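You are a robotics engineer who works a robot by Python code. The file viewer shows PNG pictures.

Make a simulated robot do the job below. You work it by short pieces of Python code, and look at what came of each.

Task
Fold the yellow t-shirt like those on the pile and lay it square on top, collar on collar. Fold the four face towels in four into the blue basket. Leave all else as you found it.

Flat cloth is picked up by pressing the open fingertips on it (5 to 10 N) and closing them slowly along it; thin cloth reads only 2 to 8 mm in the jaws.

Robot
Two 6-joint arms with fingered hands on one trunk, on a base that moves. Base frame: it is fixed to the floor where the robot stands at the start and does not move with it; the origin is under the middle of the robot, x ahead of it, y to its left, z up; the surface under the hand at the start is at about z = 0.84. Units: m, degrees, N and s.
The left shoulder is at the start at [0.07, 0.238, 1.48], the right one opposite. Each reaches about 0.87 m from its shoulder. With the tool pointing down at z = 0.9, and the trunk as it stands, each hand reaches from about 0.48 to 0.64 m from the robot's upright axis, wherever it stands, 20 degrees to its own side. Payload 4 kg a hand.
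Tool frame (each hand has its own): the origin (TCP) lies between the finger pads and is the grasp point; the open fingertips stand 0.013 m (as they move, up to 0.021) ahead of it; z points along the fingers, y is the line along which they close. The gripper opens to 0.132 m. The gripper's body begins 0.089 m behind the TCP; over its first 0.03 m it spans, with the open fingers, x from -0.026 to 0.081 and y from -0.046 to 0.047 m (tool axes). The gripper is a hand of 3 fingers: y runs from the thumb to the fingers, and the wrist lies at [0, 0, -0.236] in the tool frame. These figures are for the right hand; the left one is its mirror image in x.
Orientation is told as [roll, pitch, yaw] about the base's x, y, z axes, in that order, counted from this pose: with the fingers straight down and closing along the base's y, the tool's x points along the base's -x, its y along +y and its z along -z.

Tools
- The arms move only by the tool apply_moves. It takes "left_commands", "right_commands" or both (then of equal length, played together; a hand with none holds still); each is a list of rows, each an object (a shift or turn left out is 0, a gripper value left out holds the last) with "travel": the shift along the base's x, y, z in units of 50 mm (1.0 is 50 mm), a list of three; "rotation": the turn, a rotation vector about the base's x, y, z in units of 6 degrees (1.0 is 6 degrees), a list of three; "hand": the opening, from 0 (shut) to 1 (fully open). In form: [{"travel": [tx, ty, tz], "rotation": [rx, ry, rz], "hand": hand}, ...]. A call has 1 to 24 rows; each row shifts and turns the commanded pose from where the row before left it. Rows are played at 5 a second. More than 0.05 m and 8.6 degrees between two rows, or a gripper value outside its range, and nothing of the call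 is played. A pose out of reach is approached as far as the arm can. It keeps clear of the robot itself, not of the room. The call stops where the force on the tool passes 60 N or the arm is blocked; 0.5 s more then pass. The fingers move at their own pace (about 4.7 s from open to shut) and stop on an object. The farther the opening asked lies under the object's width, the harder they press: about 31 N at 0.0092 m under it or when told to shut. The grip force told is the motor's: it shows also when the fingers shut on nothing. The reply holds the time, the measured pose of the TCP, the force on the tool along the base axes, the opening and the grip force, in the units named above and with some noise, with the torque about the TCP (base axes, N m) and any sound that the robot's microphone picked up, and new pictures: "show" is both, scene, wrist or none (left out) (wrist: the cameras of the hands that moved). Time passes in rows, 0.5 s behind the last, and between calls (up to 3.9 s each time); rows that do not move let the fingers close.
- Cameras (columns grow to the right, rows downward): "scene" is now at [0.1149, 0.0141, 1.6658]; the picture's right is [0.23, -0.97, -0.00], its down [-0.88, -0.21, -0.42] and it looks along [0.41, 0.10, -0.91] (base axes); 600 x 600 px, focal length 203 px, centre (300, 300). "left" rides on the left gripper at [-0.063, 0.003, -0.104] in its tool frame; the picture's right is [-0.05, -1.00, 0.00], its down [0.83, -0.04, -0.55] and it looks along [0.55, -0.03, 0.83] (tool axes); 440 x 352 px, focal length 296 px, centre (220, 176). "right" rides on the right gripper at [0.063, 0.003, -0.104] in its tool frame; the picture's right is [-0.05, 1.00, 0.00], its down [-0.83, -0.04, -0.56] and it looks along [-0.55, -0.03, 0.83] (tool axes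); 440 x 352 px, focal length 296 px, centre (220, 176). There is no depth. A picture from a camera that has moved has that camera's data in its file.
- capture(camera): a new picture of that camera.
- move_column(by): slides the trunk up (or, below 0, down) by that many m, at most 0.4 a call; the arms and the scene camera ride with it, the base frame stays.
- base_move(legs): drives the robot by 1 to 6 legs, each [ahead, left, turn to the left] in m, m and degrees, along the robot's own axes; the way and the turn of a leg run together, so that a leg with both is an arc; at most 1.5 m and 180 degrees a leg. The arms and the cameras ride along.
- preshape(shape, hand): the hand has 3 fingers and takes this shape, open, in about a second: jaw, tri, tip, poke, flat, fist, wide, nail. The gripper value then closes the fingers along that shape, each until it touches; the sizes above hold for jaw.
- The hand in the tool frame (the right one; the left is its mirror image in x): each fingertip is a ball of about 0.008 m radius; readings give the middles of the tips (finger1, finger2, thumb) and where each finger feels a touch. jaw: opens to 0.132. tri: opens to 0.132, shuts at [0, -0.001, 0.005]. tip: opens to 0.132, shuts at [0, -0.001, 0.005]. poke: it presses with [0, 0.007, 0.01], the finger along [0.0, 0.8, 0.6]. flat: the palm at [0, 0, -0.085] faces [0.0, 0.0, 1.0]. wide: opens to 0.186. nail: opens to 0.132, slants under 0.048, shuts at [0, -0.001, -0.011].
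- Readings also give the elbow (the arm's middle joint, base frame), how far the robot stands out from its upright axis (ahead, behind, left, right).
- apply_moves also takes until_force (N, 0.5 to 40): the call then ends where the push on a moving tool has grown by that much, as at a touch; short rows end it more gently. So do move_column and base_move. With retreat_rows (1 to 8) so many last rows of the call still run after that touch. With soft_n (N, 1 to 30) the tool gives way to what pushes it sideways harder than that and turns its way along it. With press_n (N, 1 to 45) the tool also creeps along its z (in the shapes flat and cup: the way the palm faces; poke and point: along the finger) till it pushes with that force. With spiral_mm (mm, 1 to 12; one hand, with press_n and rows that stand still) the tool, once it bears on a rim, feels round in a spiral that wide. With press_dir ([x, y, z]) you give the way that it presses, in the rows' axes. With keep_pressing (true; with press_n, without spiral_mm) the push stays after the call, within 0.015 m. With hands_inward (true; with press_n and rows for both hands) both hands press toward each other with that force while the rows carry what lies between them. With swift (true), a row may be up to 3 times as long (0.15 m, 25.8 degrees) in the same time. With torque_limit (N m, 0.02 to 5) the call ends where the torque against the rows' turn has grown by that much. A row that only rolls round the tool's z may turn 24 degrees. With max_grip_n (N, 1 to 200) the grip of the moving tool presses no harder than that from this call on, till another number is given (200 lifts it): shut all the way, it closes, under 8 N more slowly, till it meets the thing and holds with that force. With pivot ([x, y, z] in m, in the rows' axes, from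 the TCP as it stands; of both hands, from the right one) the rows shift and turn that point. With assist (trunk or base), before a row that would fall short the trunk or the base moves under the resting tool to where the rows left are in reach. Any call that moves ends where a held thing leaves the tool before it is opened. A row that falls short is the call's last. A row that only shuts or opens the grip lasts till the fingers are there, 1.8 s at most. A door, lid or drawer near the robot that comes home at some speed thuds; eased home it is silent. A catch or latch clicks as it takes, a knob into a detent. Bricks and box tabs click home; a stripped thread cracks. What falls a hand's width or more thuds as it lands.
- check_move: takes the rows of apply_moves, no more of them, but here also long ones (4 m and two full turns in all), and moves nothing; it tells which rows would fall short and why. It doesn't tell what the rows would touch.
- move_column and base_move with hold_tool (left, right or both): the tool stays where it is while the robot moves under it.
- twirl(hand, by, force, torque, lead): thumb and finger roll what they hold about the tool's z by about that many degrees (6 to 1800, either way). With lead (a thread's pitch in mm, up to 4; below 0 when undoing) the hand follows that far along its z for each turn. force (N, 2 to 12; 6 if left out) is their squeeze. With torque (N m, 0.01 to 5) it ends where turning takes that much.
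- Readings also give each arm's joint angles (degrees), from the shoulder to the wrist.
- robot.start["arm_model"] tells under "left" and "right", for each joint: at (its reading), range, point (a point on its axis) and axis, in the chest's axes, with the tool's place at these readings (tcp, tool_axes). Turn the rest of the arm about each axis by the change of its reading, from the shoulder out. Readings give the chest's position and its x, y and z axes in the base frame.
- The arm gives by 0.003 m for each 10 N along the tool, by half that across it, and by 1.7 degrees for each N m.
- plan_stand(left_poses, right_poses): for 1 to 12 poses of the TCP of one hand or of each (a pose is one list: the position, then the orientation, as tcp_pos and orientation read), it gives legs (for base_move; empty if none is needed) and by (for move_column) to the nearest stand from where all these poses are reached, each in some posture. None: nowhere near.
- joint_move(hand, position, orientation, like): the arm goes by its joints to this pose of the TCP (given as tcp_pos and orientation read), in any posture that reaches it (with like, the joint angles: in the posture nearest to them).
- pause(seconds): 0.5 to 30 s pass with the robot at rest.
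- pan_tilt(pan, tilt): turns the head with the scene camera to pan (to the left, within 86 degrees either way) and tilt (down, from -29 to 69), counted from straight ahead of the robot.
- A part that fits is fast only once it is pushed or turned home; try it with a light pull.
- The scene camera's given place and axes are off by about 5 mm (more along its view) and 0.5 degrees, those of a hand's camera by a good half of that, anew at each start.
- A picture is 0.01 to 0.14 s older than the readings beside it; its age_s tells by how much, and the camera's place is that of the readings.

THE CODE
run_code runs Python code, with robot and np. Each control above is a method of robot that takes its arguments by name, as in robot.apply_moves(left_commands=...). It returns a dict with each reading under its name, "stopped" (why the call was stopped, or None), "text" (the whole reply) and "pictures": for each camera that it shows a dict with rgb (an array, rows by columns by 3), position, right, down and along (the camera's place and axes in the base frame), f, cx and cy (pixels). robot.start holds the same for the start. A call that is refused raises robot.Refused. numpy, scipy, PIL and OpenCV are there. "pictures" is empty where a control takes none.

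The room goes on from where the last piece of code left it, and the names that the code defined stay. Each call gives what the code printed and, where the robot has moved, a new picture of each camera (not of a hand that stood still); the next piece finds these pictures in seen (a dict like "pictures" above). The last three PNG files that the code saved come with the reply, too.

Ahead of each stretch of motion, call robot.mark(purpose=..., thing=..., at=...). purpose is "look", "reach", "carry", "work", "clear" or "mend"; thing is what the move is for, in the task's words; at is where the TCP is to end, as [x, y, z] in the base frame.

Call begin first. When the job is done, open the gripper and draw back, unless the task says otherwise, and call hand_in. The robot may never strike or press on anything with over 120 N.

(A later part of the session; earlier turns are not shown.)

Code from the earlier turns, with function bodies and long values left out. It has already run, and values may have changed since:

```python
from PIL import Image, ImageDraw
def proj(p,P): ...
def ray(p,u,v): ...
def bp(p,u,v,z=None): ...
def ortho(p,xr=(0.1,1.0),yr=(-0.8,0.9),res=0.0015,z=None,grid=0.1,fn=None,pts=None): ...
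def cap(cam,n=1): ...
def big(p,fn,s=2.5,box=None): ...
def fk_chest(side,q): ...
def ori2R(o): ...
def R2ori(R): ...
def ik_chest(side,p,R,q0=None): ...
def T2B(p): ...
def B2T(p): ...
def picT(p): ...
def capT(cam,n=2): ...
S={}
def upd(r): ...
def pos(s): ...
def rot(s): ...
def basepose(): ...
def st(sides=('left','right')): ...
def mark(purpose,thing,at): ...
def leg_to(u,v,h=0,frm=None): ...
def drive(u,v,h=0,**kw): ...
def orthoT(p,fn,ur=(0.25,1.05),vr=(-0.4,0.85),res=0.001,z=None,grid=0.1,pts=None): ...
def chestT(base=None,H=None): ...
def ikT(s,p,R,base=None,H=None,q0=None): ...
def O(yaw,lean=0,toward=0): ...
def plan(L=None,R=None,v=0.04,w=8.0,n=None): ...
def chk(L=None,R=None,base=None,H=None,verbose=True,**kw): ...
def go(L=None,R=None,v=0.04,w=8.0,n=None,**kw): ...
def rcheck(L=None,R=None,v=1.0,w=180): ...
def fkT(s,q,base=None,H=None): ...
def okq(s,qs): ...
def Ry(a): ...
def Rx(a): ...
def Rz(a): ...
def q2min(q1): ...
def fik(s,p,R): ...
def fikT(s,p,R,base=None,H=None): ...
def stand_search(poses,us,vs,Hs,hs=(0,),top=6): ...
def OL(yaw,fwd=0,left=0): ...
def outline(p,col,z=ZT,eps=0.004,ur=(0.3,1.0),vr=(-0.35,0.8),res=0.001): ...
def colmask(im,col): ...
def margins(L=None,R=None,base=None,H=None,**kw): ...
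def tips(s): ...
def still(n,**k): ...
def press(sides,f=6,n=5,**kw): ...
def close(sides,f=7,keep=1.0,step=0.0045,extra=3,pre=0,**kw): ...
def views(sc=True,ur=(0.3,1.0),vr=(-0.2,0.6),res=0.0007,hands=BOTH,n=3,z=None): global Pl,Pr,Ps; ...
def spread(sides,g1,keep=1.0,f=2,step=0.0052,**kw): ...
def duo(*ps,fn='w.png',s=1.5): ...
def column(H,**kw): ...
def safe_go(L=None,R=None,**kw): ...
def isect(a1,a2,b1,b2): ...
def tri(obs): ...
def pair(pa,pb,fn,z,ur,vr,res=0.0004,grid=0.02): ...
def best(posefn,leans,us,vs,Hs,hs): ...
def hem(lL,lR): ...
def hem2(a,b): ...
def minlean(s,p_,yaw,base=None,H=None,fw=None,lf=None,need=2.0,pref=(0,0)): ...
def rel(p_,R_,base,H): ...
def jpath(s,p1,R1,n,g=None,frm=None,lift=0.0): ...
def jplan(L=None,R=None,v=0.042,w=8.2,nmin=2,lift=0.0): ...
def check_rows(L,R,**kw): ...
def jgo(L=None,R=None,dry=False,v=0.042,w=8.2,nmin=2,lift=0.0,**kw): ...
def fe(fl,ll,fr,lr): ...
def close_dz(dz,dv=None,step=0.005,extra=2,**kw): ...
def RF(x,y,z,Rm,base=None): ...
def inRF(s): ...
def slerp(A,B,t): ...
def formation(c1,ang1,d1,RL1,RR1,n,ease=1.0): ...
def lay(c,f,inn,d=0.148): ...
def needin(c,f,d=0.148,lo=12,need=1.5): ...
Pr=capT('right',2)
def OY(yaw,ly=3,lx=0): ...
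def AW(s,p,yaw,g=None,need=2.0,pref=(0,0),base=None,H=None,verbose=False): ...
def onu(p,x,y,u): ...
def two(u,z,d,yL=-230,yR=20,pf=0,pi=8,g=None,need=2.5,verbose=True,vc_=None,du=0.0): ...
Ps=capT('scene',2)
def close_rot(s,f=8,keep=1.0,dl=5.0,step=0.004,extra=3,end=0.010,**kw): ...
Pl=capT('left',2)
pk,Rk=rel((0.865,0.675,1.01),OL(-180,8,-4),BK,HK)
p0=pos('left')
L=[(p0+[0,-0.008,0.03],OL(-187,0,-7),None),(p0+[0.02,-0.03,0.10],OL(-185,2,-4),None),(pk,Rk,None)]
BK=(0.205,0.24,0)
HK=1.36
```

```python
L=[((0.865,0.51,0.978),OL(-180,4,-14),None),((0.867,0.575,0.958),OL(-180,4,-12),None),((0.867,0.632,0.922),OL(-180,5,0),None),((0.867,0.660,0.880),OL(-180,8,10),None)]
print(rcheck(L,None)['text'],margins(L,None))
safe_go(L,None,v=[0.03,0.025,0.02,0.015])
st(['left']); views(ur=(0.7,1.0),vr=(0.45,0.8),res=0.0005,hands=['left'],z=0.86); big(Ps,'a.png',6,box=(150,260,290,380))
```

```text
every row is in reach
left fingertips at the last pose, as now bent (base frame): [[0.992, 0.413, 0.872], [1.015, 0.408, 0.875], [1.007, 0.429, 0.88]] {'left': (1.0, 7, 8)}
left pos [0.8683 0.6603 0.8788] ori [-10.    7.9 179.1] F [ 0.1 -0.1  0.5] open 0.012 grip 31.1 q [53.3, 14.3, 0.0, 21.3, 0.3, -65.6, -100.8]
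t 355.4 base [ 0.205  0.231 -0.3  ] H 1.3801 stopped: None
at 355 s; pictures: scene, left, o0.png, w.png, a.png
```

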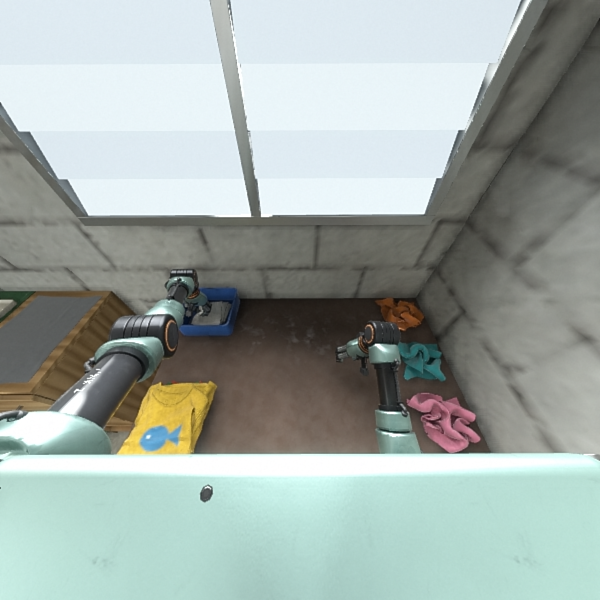

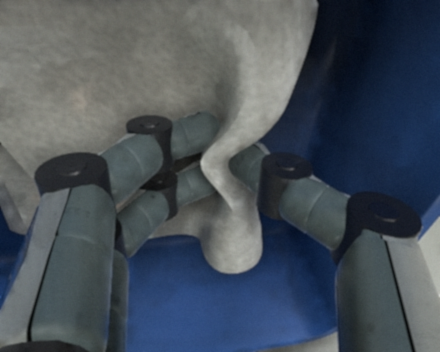

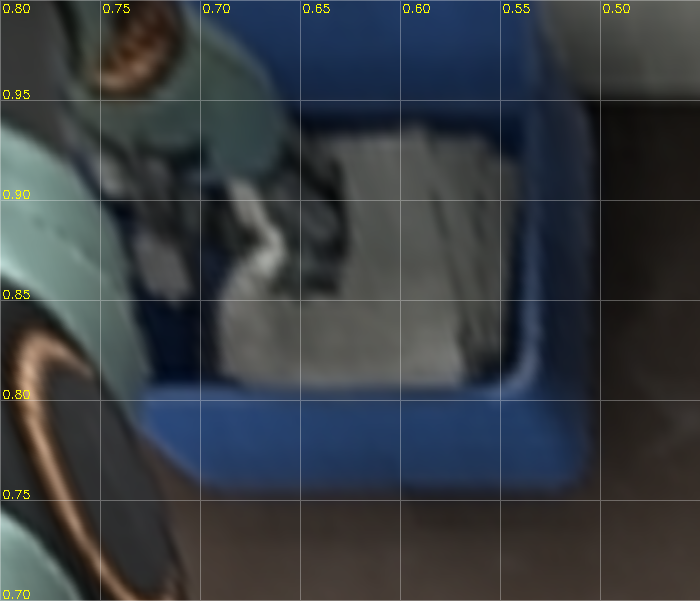

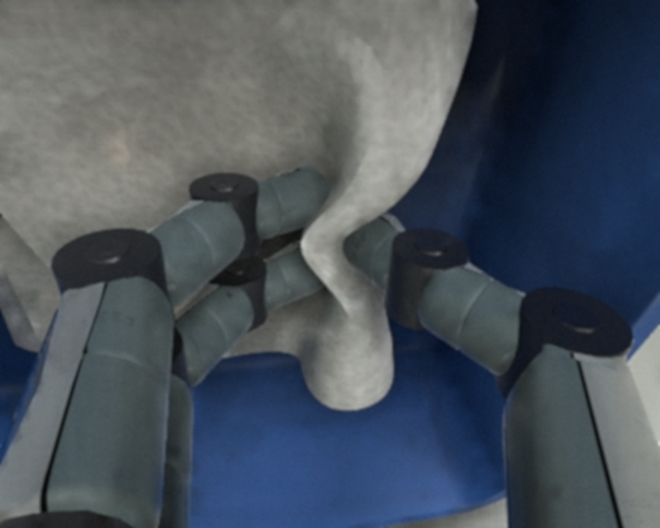

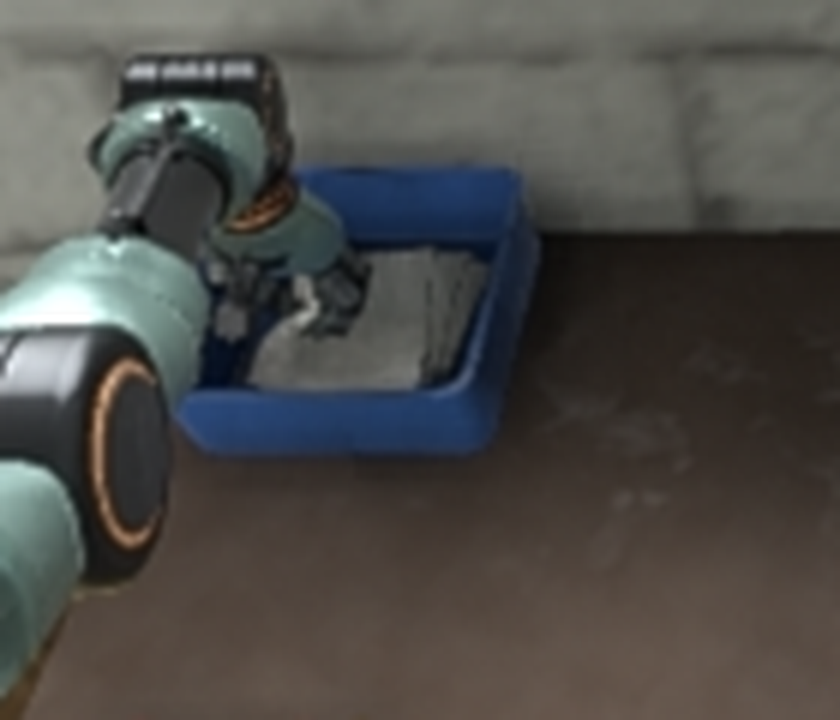

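```python
mark('clear','white face towel',(0.80,0.55,1.02))
go([((0.868,0.655,0.870),OL(-180,8,6),None)],None,v=0.01)
go([((0.868,0.654,0.872),None,0.028)],None,n=4)
L=[((0.866,0.652,0.90),OL(-180,6,4),0.03),((0.852,0.63,0.975),OL(-180,4,0),0.032)]
safe_go(L,None,v=[0.02,0.035])
st(['left']); views(ur=(0.7,1.0),vr=(0.45,0.8),res=0.0005,hands=['left'],z=0.86)
orthoT(Pl,'b.png',ur=(0.76,0.98),vr=(0.5,0.74),res=0.0003,grid=0.02,z=0.862)
```

```text
left pos [0.8507 0.6298 0.9737] ori [  -0.3    4.2 -179.8] F [0.4 0.2 0.1] open 0.0308 grip 0.0 q [47.0, 17.4, 0.0, 50.4, 12.4, -94.3, -100.6]
t 359.5 base [ 0.205  0.231 -0.3  ] H 1.3797 stopped: None
at 360 s; pictures: scene, left, o0.png, w.png, b.png
```

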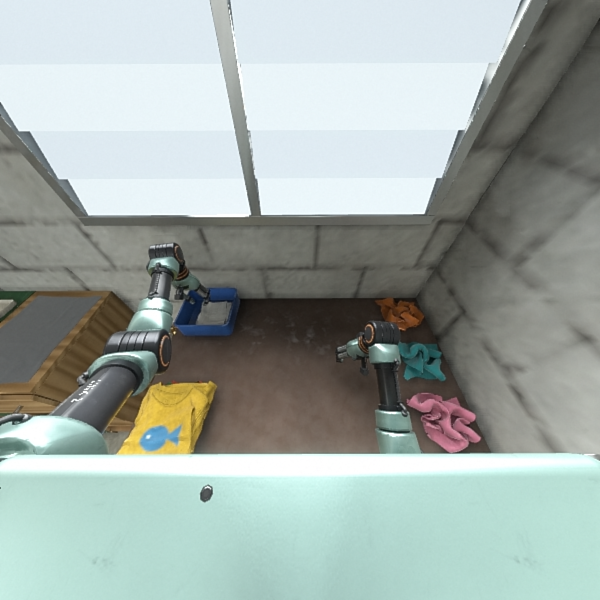

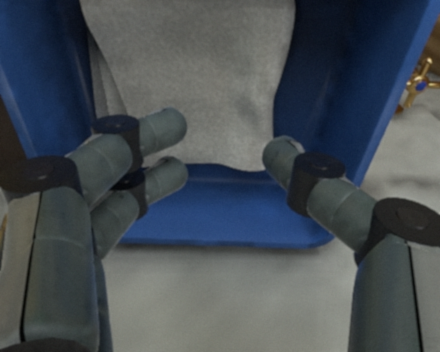

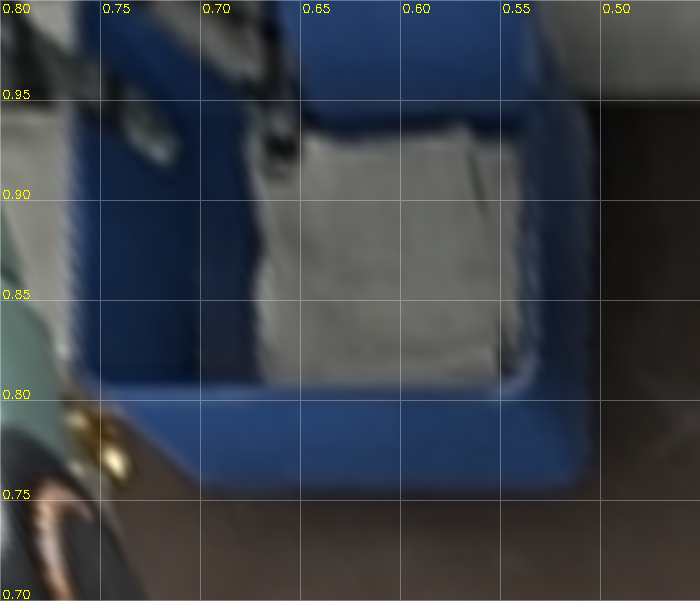

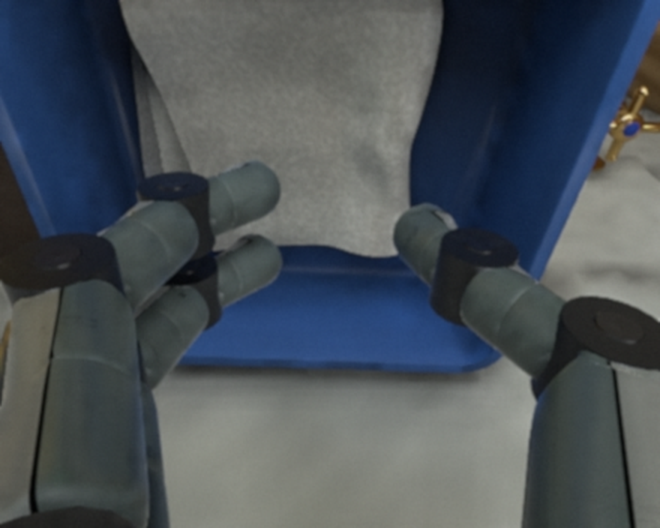

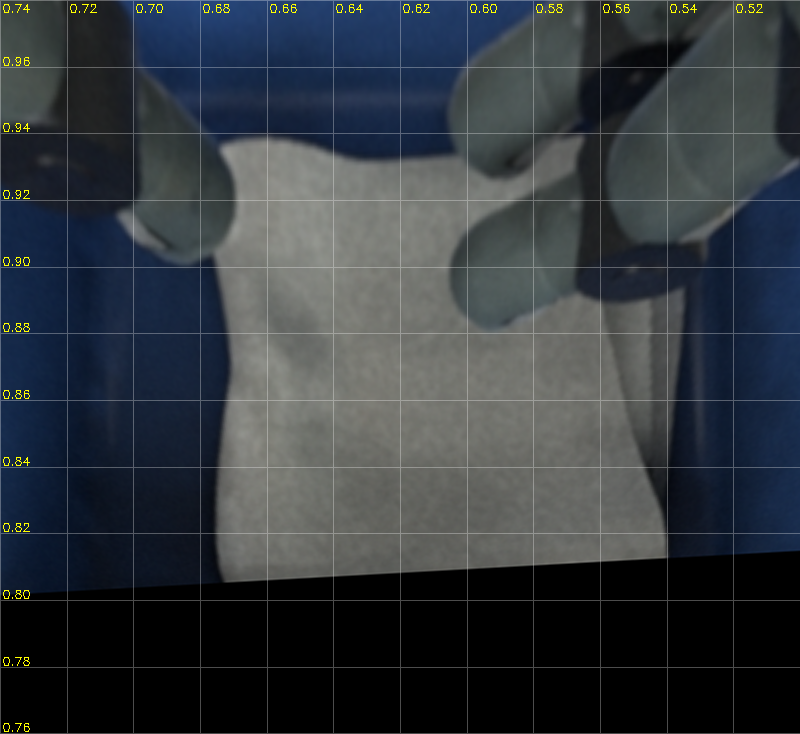

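```python
Pr_a=Pr
Ps_a=capT('scene',6)
big(Ps_a,'a.png',7,box=(360,285,500,465))
orthoT(Ps_a,'o0.png',ur=(0.34,1.0),vr=(-0.36,-0.08),res=0.0006,grid=0.05,z=0.85)
big(Pr_a,'b.png',3,box=(0,0,260,352))
print(Pr_a['position'],Ps_a['position'])
```

```text
[ 0.40298168 -0.15419991  1.0906    ] [0.33882985 0.23014003 1.585     ]
at 360 s; pictures: a.png, o0.png, b.png
```

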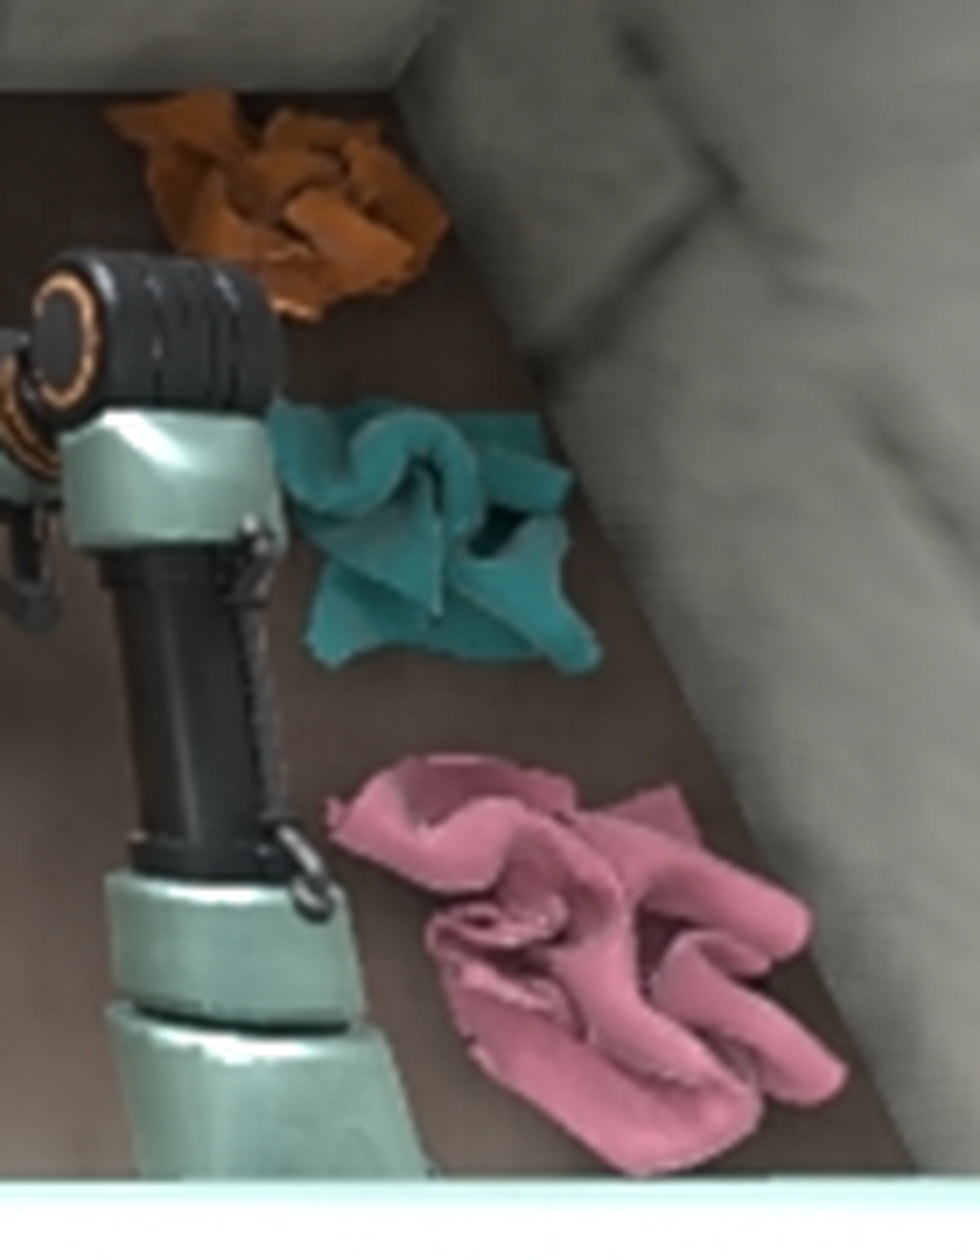

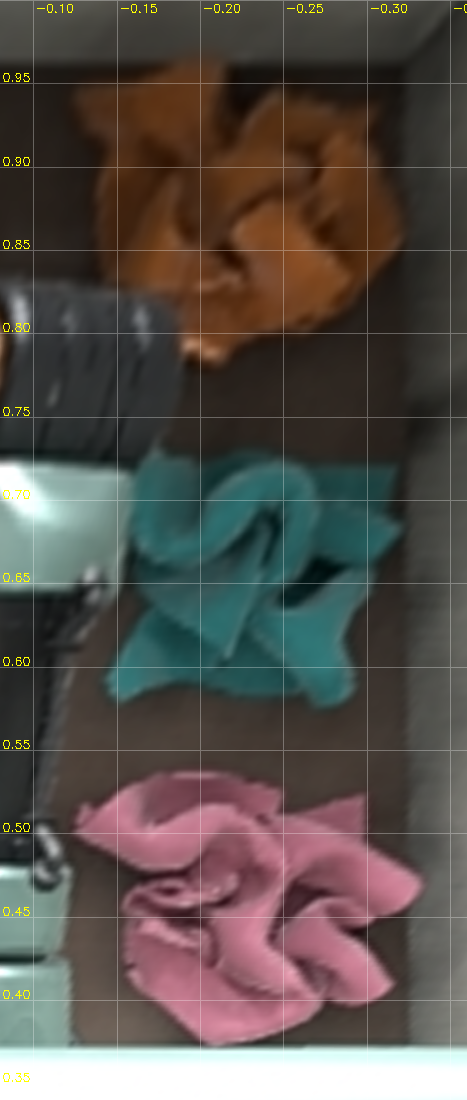

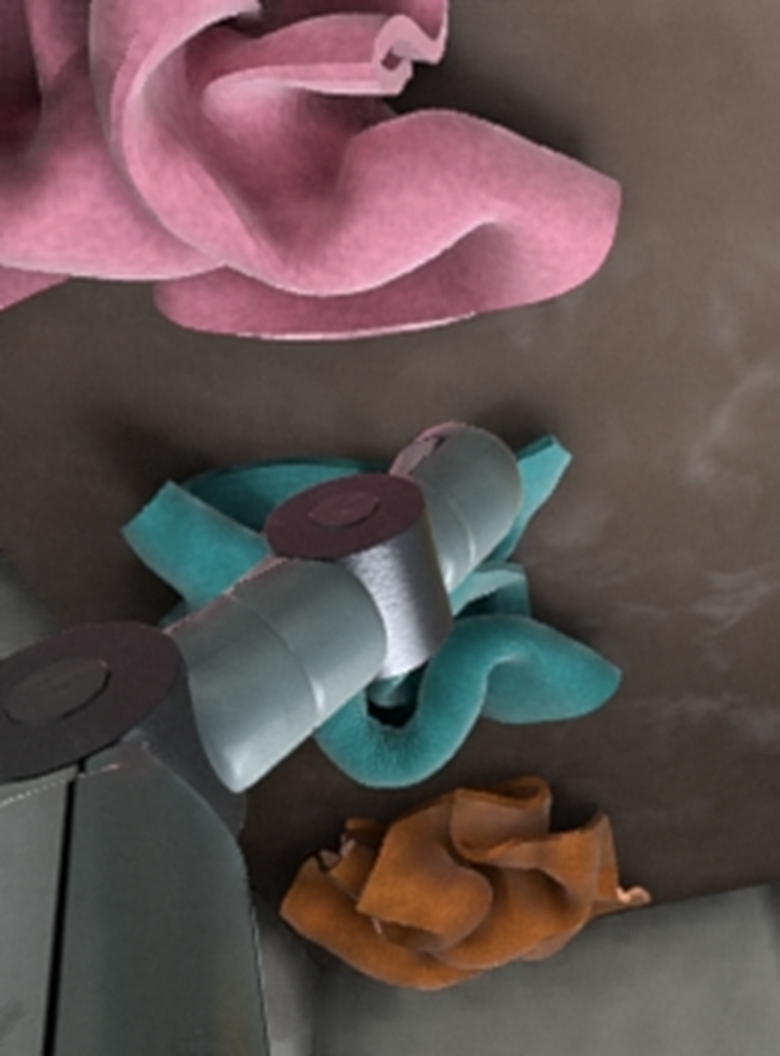

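```python
mark('reach','teal face towel',(0.565,-0.19,0.985))
column(1.49)
B=(0.07,0.01,0); H=1.49
pR,RR_=rel((0.565,-0.185,0.985),OL(-80,6,4),B,H); pL,RL_=rel((0.54,0.23,1.04),OL(-90,10,-25),B,H)
print(pR,pL)
WL,WR=jgo(L=(pL,RL_,0.04),R=(pR,RR_,0.04),dry=True)
print(np.array([a[0] for a in WL]).round(3)[::2])
jgo(L=(pL,RL_,0.04),R=(pR,RR_,0.04))
drive(*B)
st(); Pr=capT('right',3); big(Pr,'a.png',3); Ps=capT('scene',3); Pl=capT('left',2); big(Pl,'b.png',2)
```

```text
[0.69773986 0.03239574 0.98565299] [0.67434243 0.44752441 1.04038693]
every row is in reach
left fingertips at the last pose, as now bent (base frame): [[0.784, 0.245, 1.047], [0.791, 0.266, 1.037], [0.74, 0.266, 1.034]]
right fingertips at the last pose, as now bent (base frame): [[0.71, -0.135, 0.985], [0.708, -0.159, 0.984], [0.657, -0.142, 0.979]] {'left': (13.5, 0, 13), 'right': (3.7, 0, 13)} min z {'left': np.float64(1.032), 'right': np.float64(0.986)}
[[0.845 0.619 1.073]
 [0.829 0.596 1.057]
 [0.808 0.57  1.045]
 [0.782 0.541 1.036]
 [0.751 0.511 1.032]
 [0.715 0.48  1.034]
 [0.674 0.448 1.04 ]]
left pos [0.5377 0.2273 1.042 ] ori [ 10.9 -24.8 -92.3] F [1.2 0.2 0.4] open 0.0384 grip 0.1 q [2.7, 17.5, 0.0, 105.5, 42.2, -93.8, 9.4]
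right pos [ 0.5638 -0.1871  0.9864] ori [  6.6   2.7 -80. ] F [-0.8 -0.2  0.6] open 0.0393 grip 0.2 q [9.4, -4.5, 0.0, 93.6, -0.7, -96.9, -9.5]
t 367.0 base [ 0.072  0.009 -0.1  ] H 1.4902 stopped: None
at 367 s; pictures: scene, right, left, a.png, b.png
```

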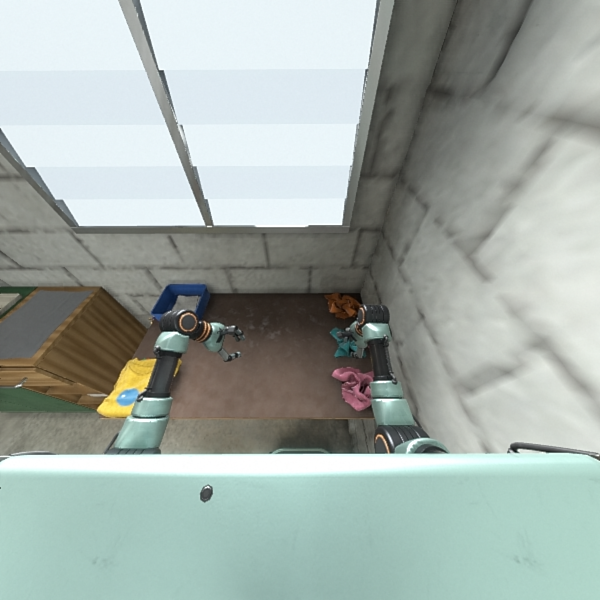

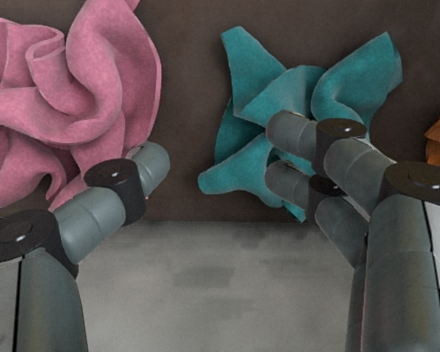

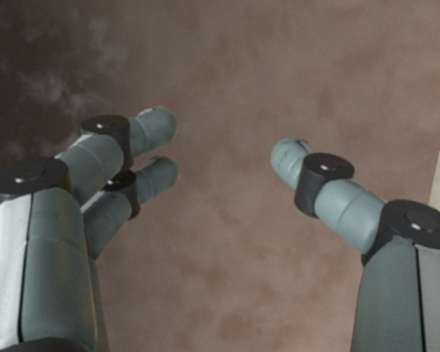

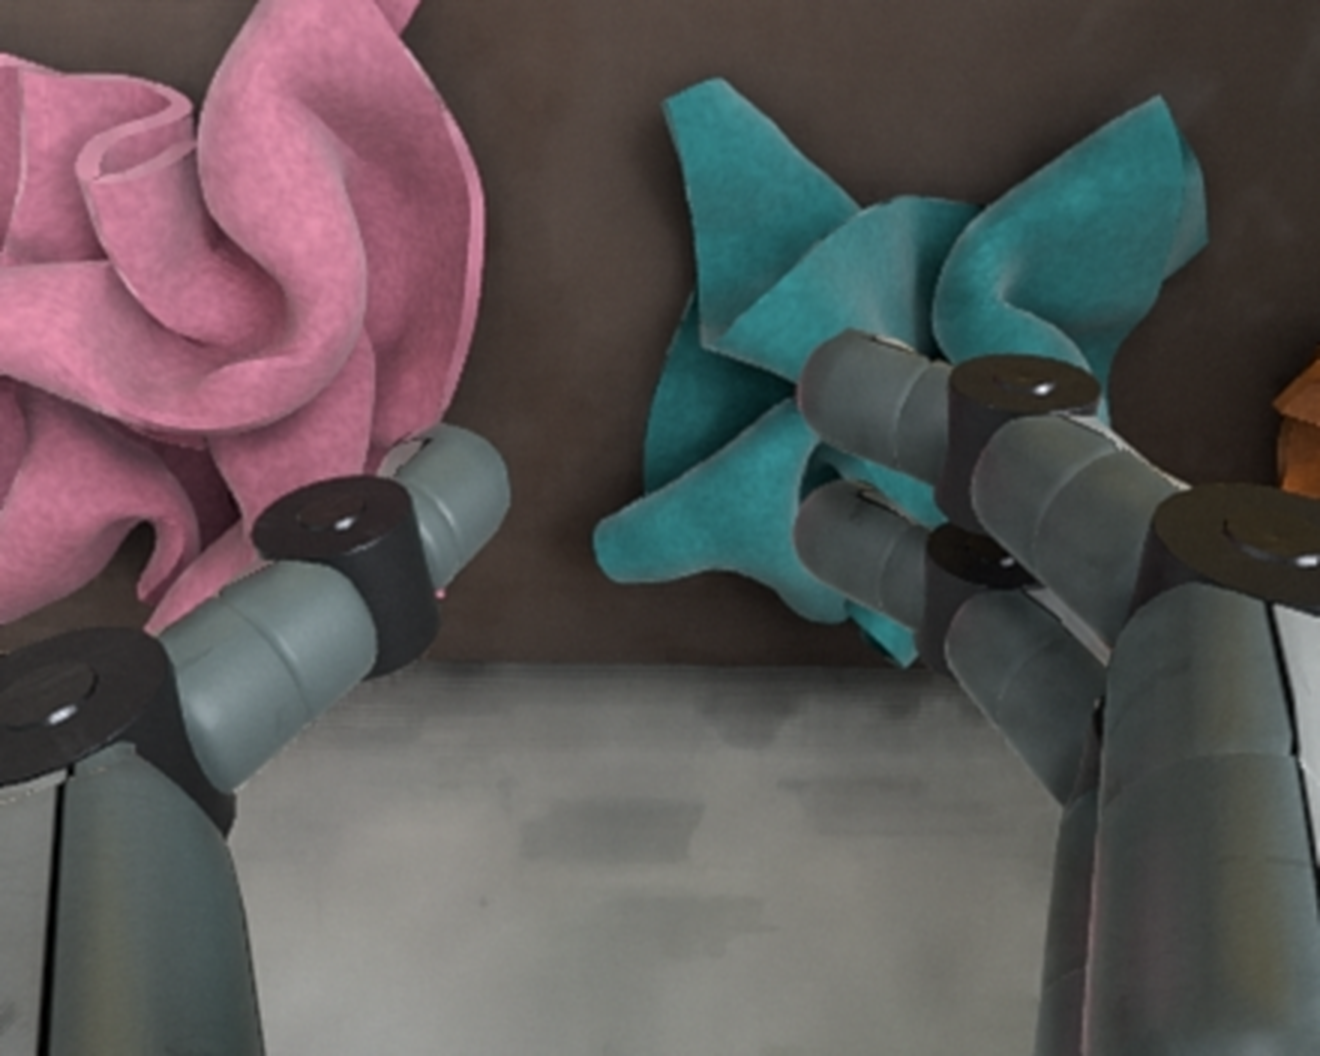

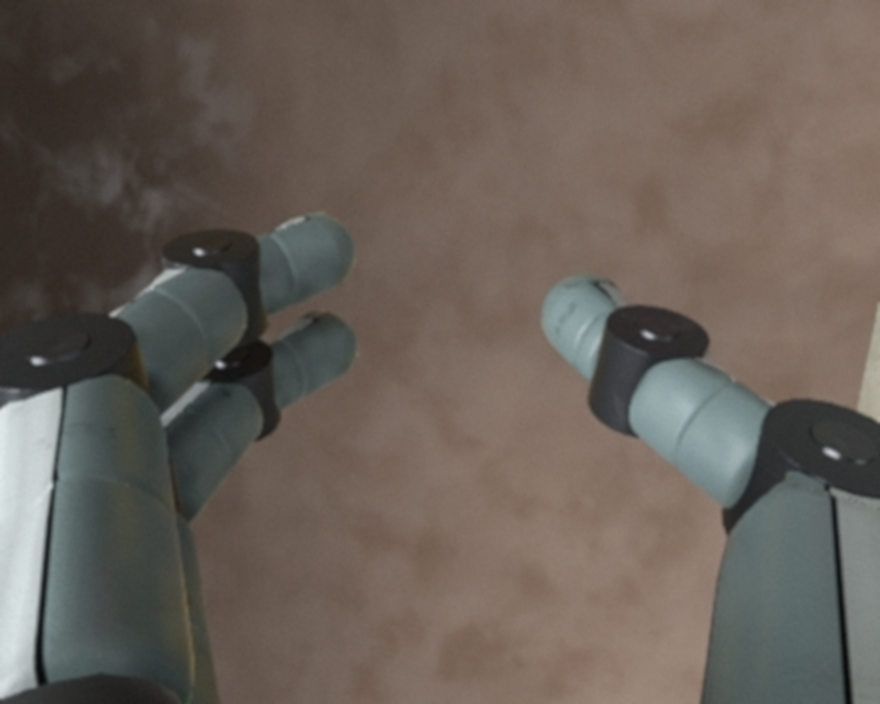

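```python
def enh(p,fn,box,s=5,gain=1.0,lo=None,hi=None):
    im=p['rgb'].astype(float)[box[1]:box[3],box[0]:box[2]]
    gl=im.max(2); lo_=np.percentile(gl,2) if lo is None else lo; hi_=np.percentile(gl,99.5) if hi is None else hi
    gl=np.clip((gl-lo_)/(hi_-lo_),0,1)
    out=np.clip(im/np.maximum(im.max(2,keepdims=True),1)*0.5+0.5,0,1)*gl[...,None]*255
    I=Image.fromarray(out.astype(np.uint8)); I.resize((int(I.width*s),int(I.height*s)),Image.BICUBIC).save(fn)
Pr_t=capT('right',8)
enh(Pr_t,'a.png',(190,15,415,230),5)
Ps_t=capT('scene',8)
enh(Ps_t,'b.png',(322,285,392,420),9)
enh(Ps_a,'c.png',(392,335,452,387),16)
```

```text
at 367 s; pictures: a.png, b.png, c.png
```

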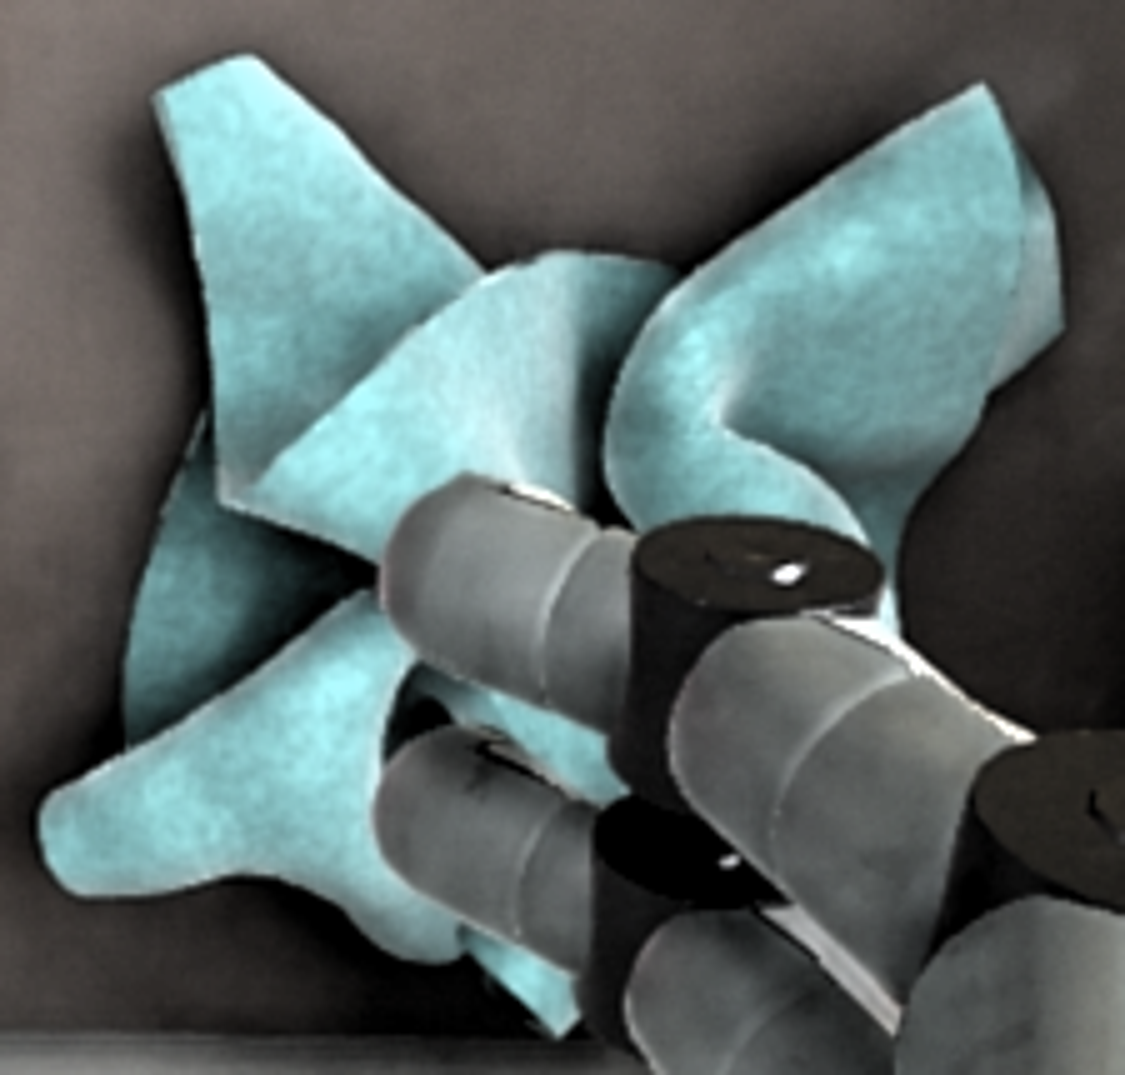

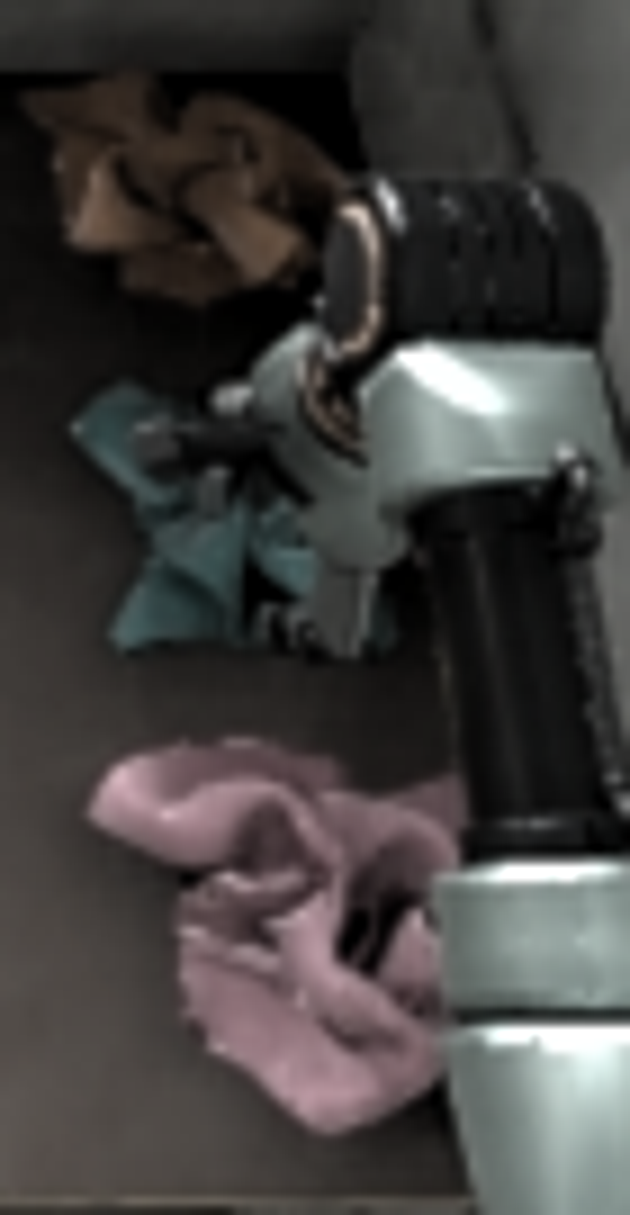

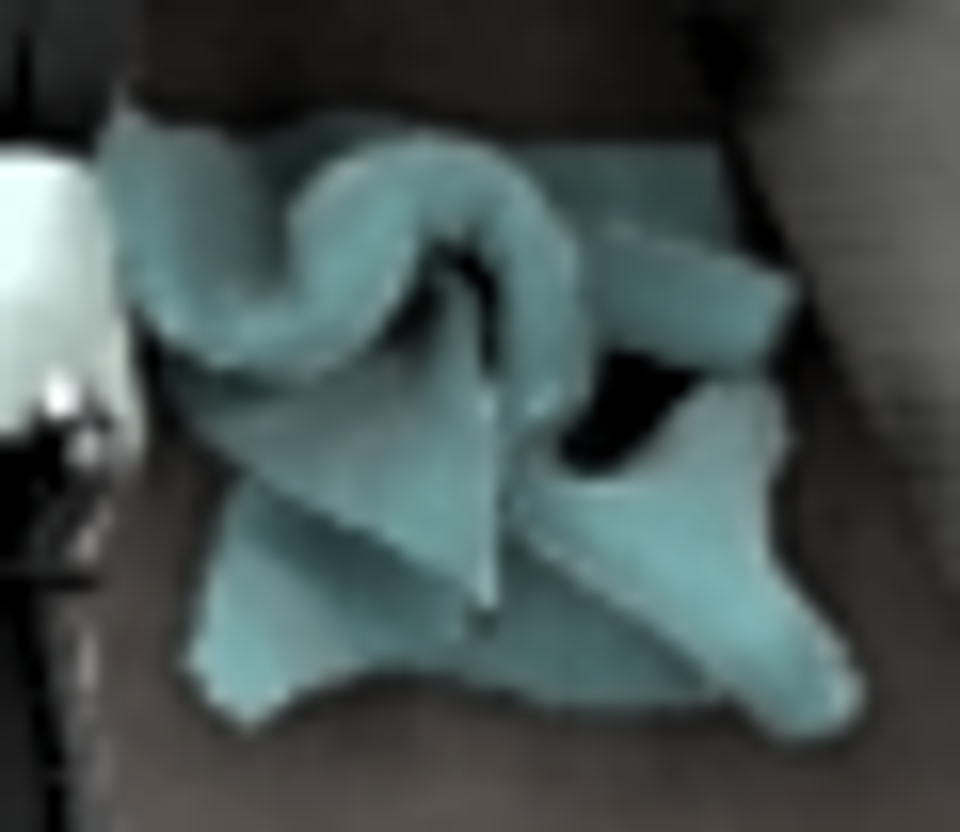

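```python
print('wall foot',[bp(Pr_t,x,y,0.84)[:2].round(3) for x,y in ((150,220.5),(220,221.5),(280,222))])
print('corner',bp(Ps_a,437,343.9,0.843).round(3),'edge',bp(Ps_a,425,344,0.843).round(3),'tube',[bp(Ps_a,x,y,0.86)[:2].round(3) for x,y in ((430,349.4),(441.5,352.8),(439,358))])
print('tube tip',tri([(Ps_a,(441.5,352.8)),(Pr_t,(302,222))]))
print(S['stands out'],B2T(S['right_elbow']))
B=(0.185,0.015,0)
for p,R_ in (((0.71,-0.26,0.95),OL(-90,0,-6)),((0.712,-0.285,0.853),OL(-90,-3,-6))):
    q,m,e=fikT('right',p,R_,B,1.49); print(q.round(0),round(m,1),e.round(3),'wrist',(np.array(p)-R_[:,2]*0.236).round(3))
```

```text
wall foot [array([ 0.523, -0.338]), array([ 0.598, -0.337]), array([ 0.666, -0.336])]
corner [ 0.725 -0.324  0.843] edge [ 0.725 -0.276  0.843] tube [array([ 0.693, -0.274]), array([ 0.678, -0.312]), array([ 0.658, -0.294])]
tube tip (array([ 0.665 , -0.2942,  0.8879]), [0.8, 2.5])
[0.56, 0.27, 0.4, 0.3] [ 0.22247785 -0.20349105  1.18      ]
[ 20.   2.   0.  73.  -4. -93.  -1.] 11.1 [ 0.393 -0.232  1.199] wrist [ 0.71  -0.235  1.185]
[ 29.   4.   0.  40.  -3. -72.  -1.] 9.4 [ 0.44  -0.243  1.226] wrist [ 0.724 -0.26   1.087]
at 367 s; pictures: none, as the robot has not moved
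```

```python
mark('reach','teal face towel',(0.712,-0.285,0.855))
drive(0.185,0.015,0)
safe_go(None,[((0.722,-0.258,0.955),OL(-90,-2,-7),0.034)],v=0.03)
st(['right']); Pr=capT('right',6); enh(Pr,'a.png',(0,0,440,352),3); Ps=capT('scene',3); big(Ps,'b.png',6,box=(330,280,450,400))
orthoT(Pr,'o0.png',ur=(0.62,0.80),vr=(-0.35,-0.15),res=0.00025,grid=0.02,z=0.843)
```

```text
right pos [ 0.7215 -0.258   0.9551] ori [ -2.2  -7.  -89.8] F [ 0.4 -1.2  0.1] open 0.0322 grip 0.1 q [24.2, 0.9, 0.0, 67.8, -6.2, -93.9, -0.8]
t 370.2 base [ 0.185  0.013 -0.2  ] H 1.4902 stopped: None
at 370 s; pictures: scene, right, left, a.png, b.png, o0.png
```

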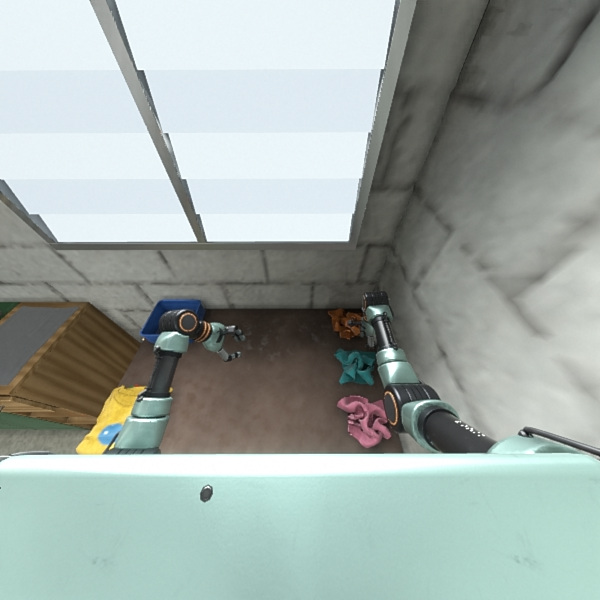

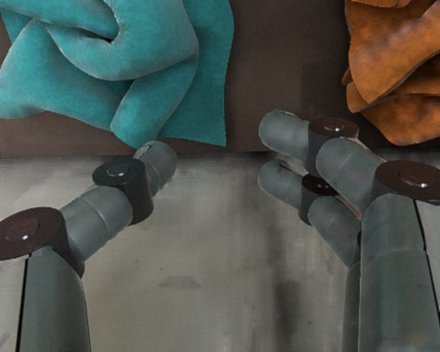

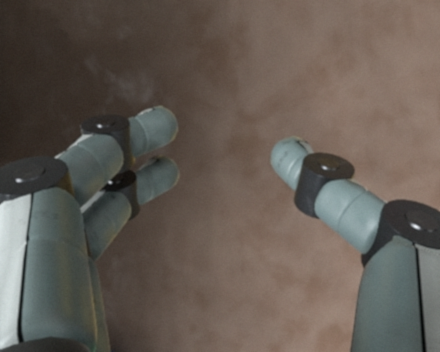

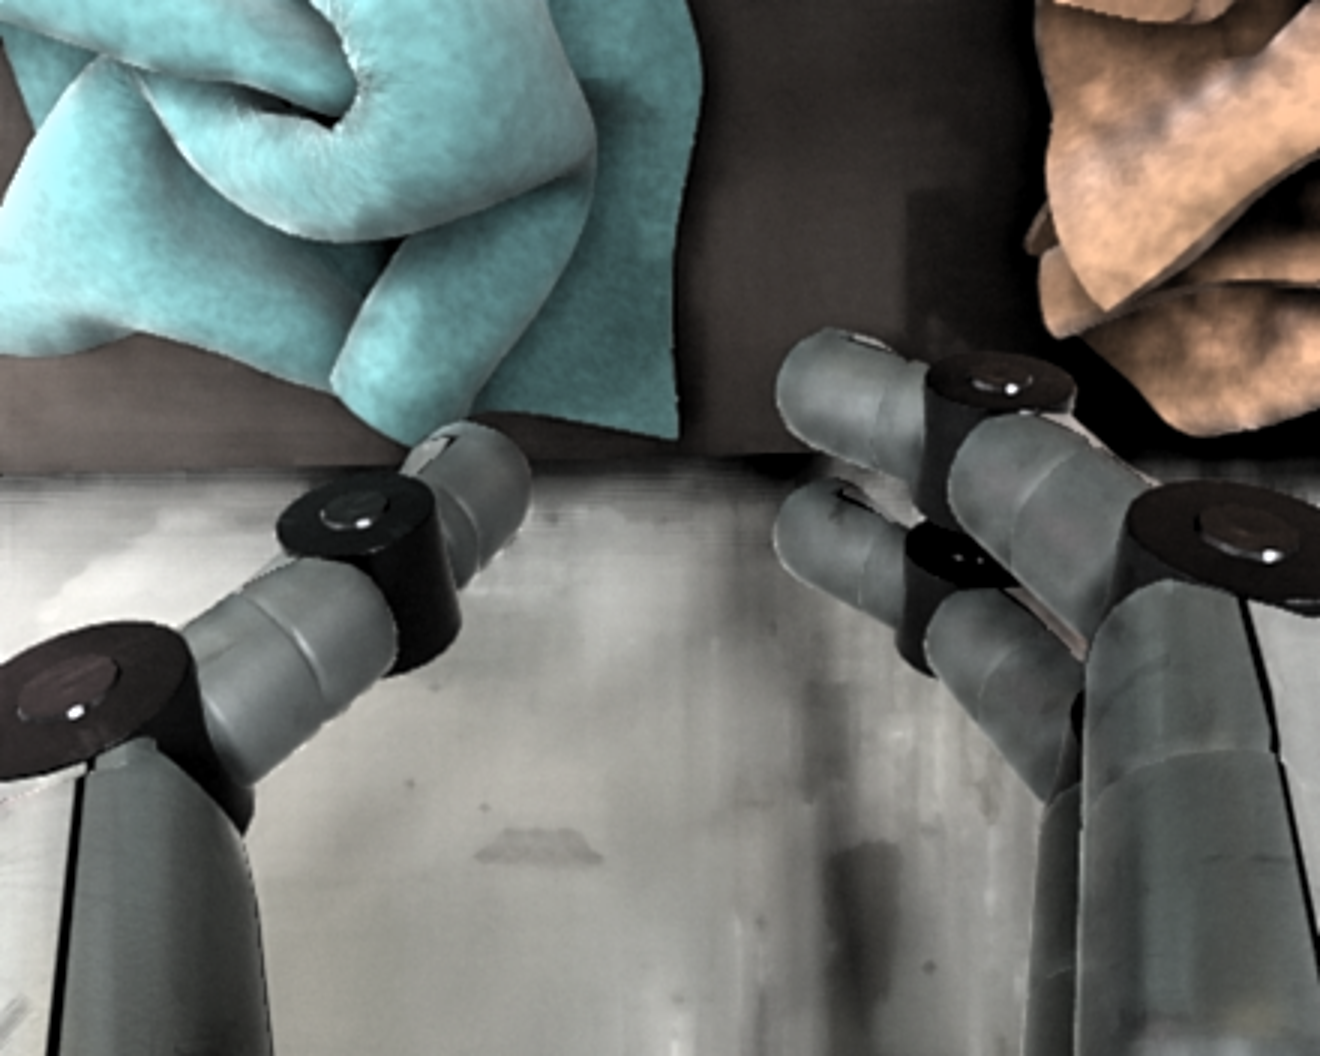

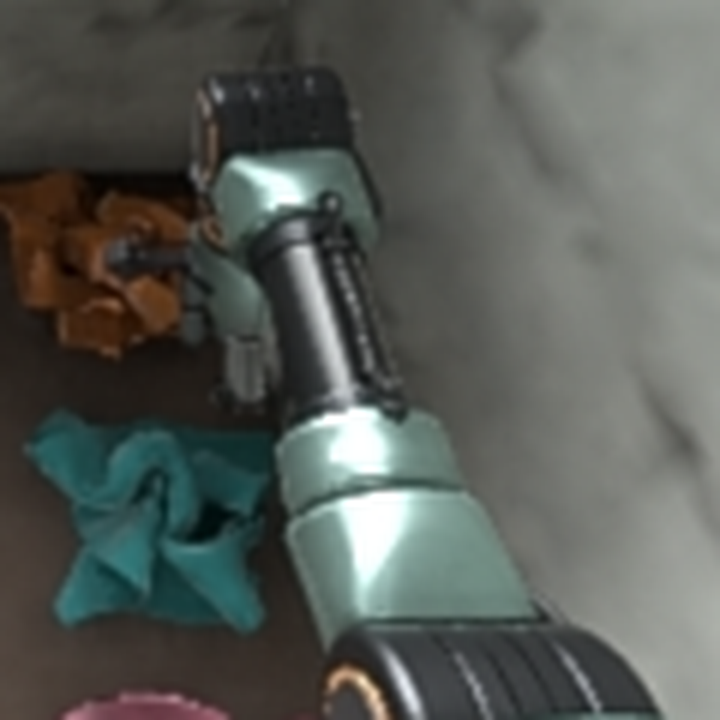

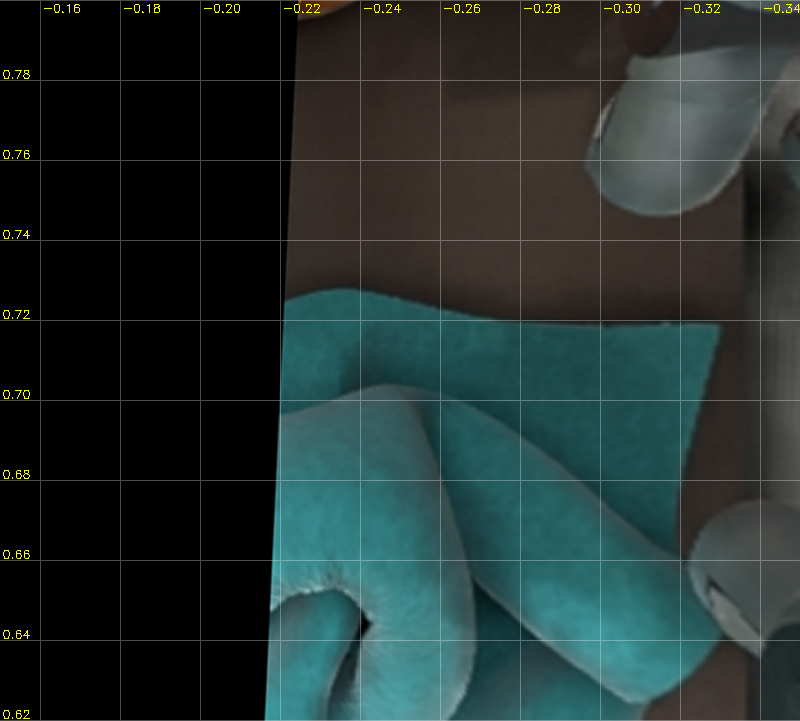

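```python
RR_=OL(-90,-2.5,-4)
R=[((0.718,-0.288,0.90),OL(-90,-2.5,-5),0.029),((0.7115,-0.295,0.860),RR_,0.029)]
safe_go(None,R,v=[0.03,0.018])
press(['right'],7,4)
st(['right']); print(tips('right').round(4),S['right_touch']); P1=capT('right',1)
mark('work','teal face towel',pos('right'))
close_rot('right',7,keep=-1.0,dl=-3.0,end=0.006)
st(['right']); print(tips('right').round(4)); Pr=capT('right',2); duo(P1,Pr)
```

```text
right pos [ 0.7117 -0.2955  0.8553] ori [ -2.   -3.8 -89.8] F [-0.4 -0.4  6.4] open 0.0292 grip 0.1 q [28.8, 5.8, 0.0, 41.5, 1.3, -72.1, -3.4]
t 372.8 base [ 0.185  0.013 -0.2  ] H 1.4903 stopped: None
[[ 0.732  -0.2834  0.8487]
 [ 0.7339 -0.3083  0.8507]
 [ 0.6878 -0.2951  0.8514]] [[0.0157, 0.02, 0.0138], None, None]
right pos [ 0.7026 -0.2967  0.8545] ori [ -4.7  -4.1 -89.7] F [ 4.6 -1.4  6.5] open 0.0076 grip 31.1 q [29.2, 5.7, 0.0, 40.6, 0.7, -74.3, -3.3]
t 375.5 base [ 0.185  0.013 -0.2  ] H 1.4902 stopped: None
[[ 0.7066 -0.2853  0.8522]
 [ 0.712  -0.309   0.8513]
 [ 0.7001 -0.2964  0.8555]]
at 376 s; pictures: scene, right, w.png
```

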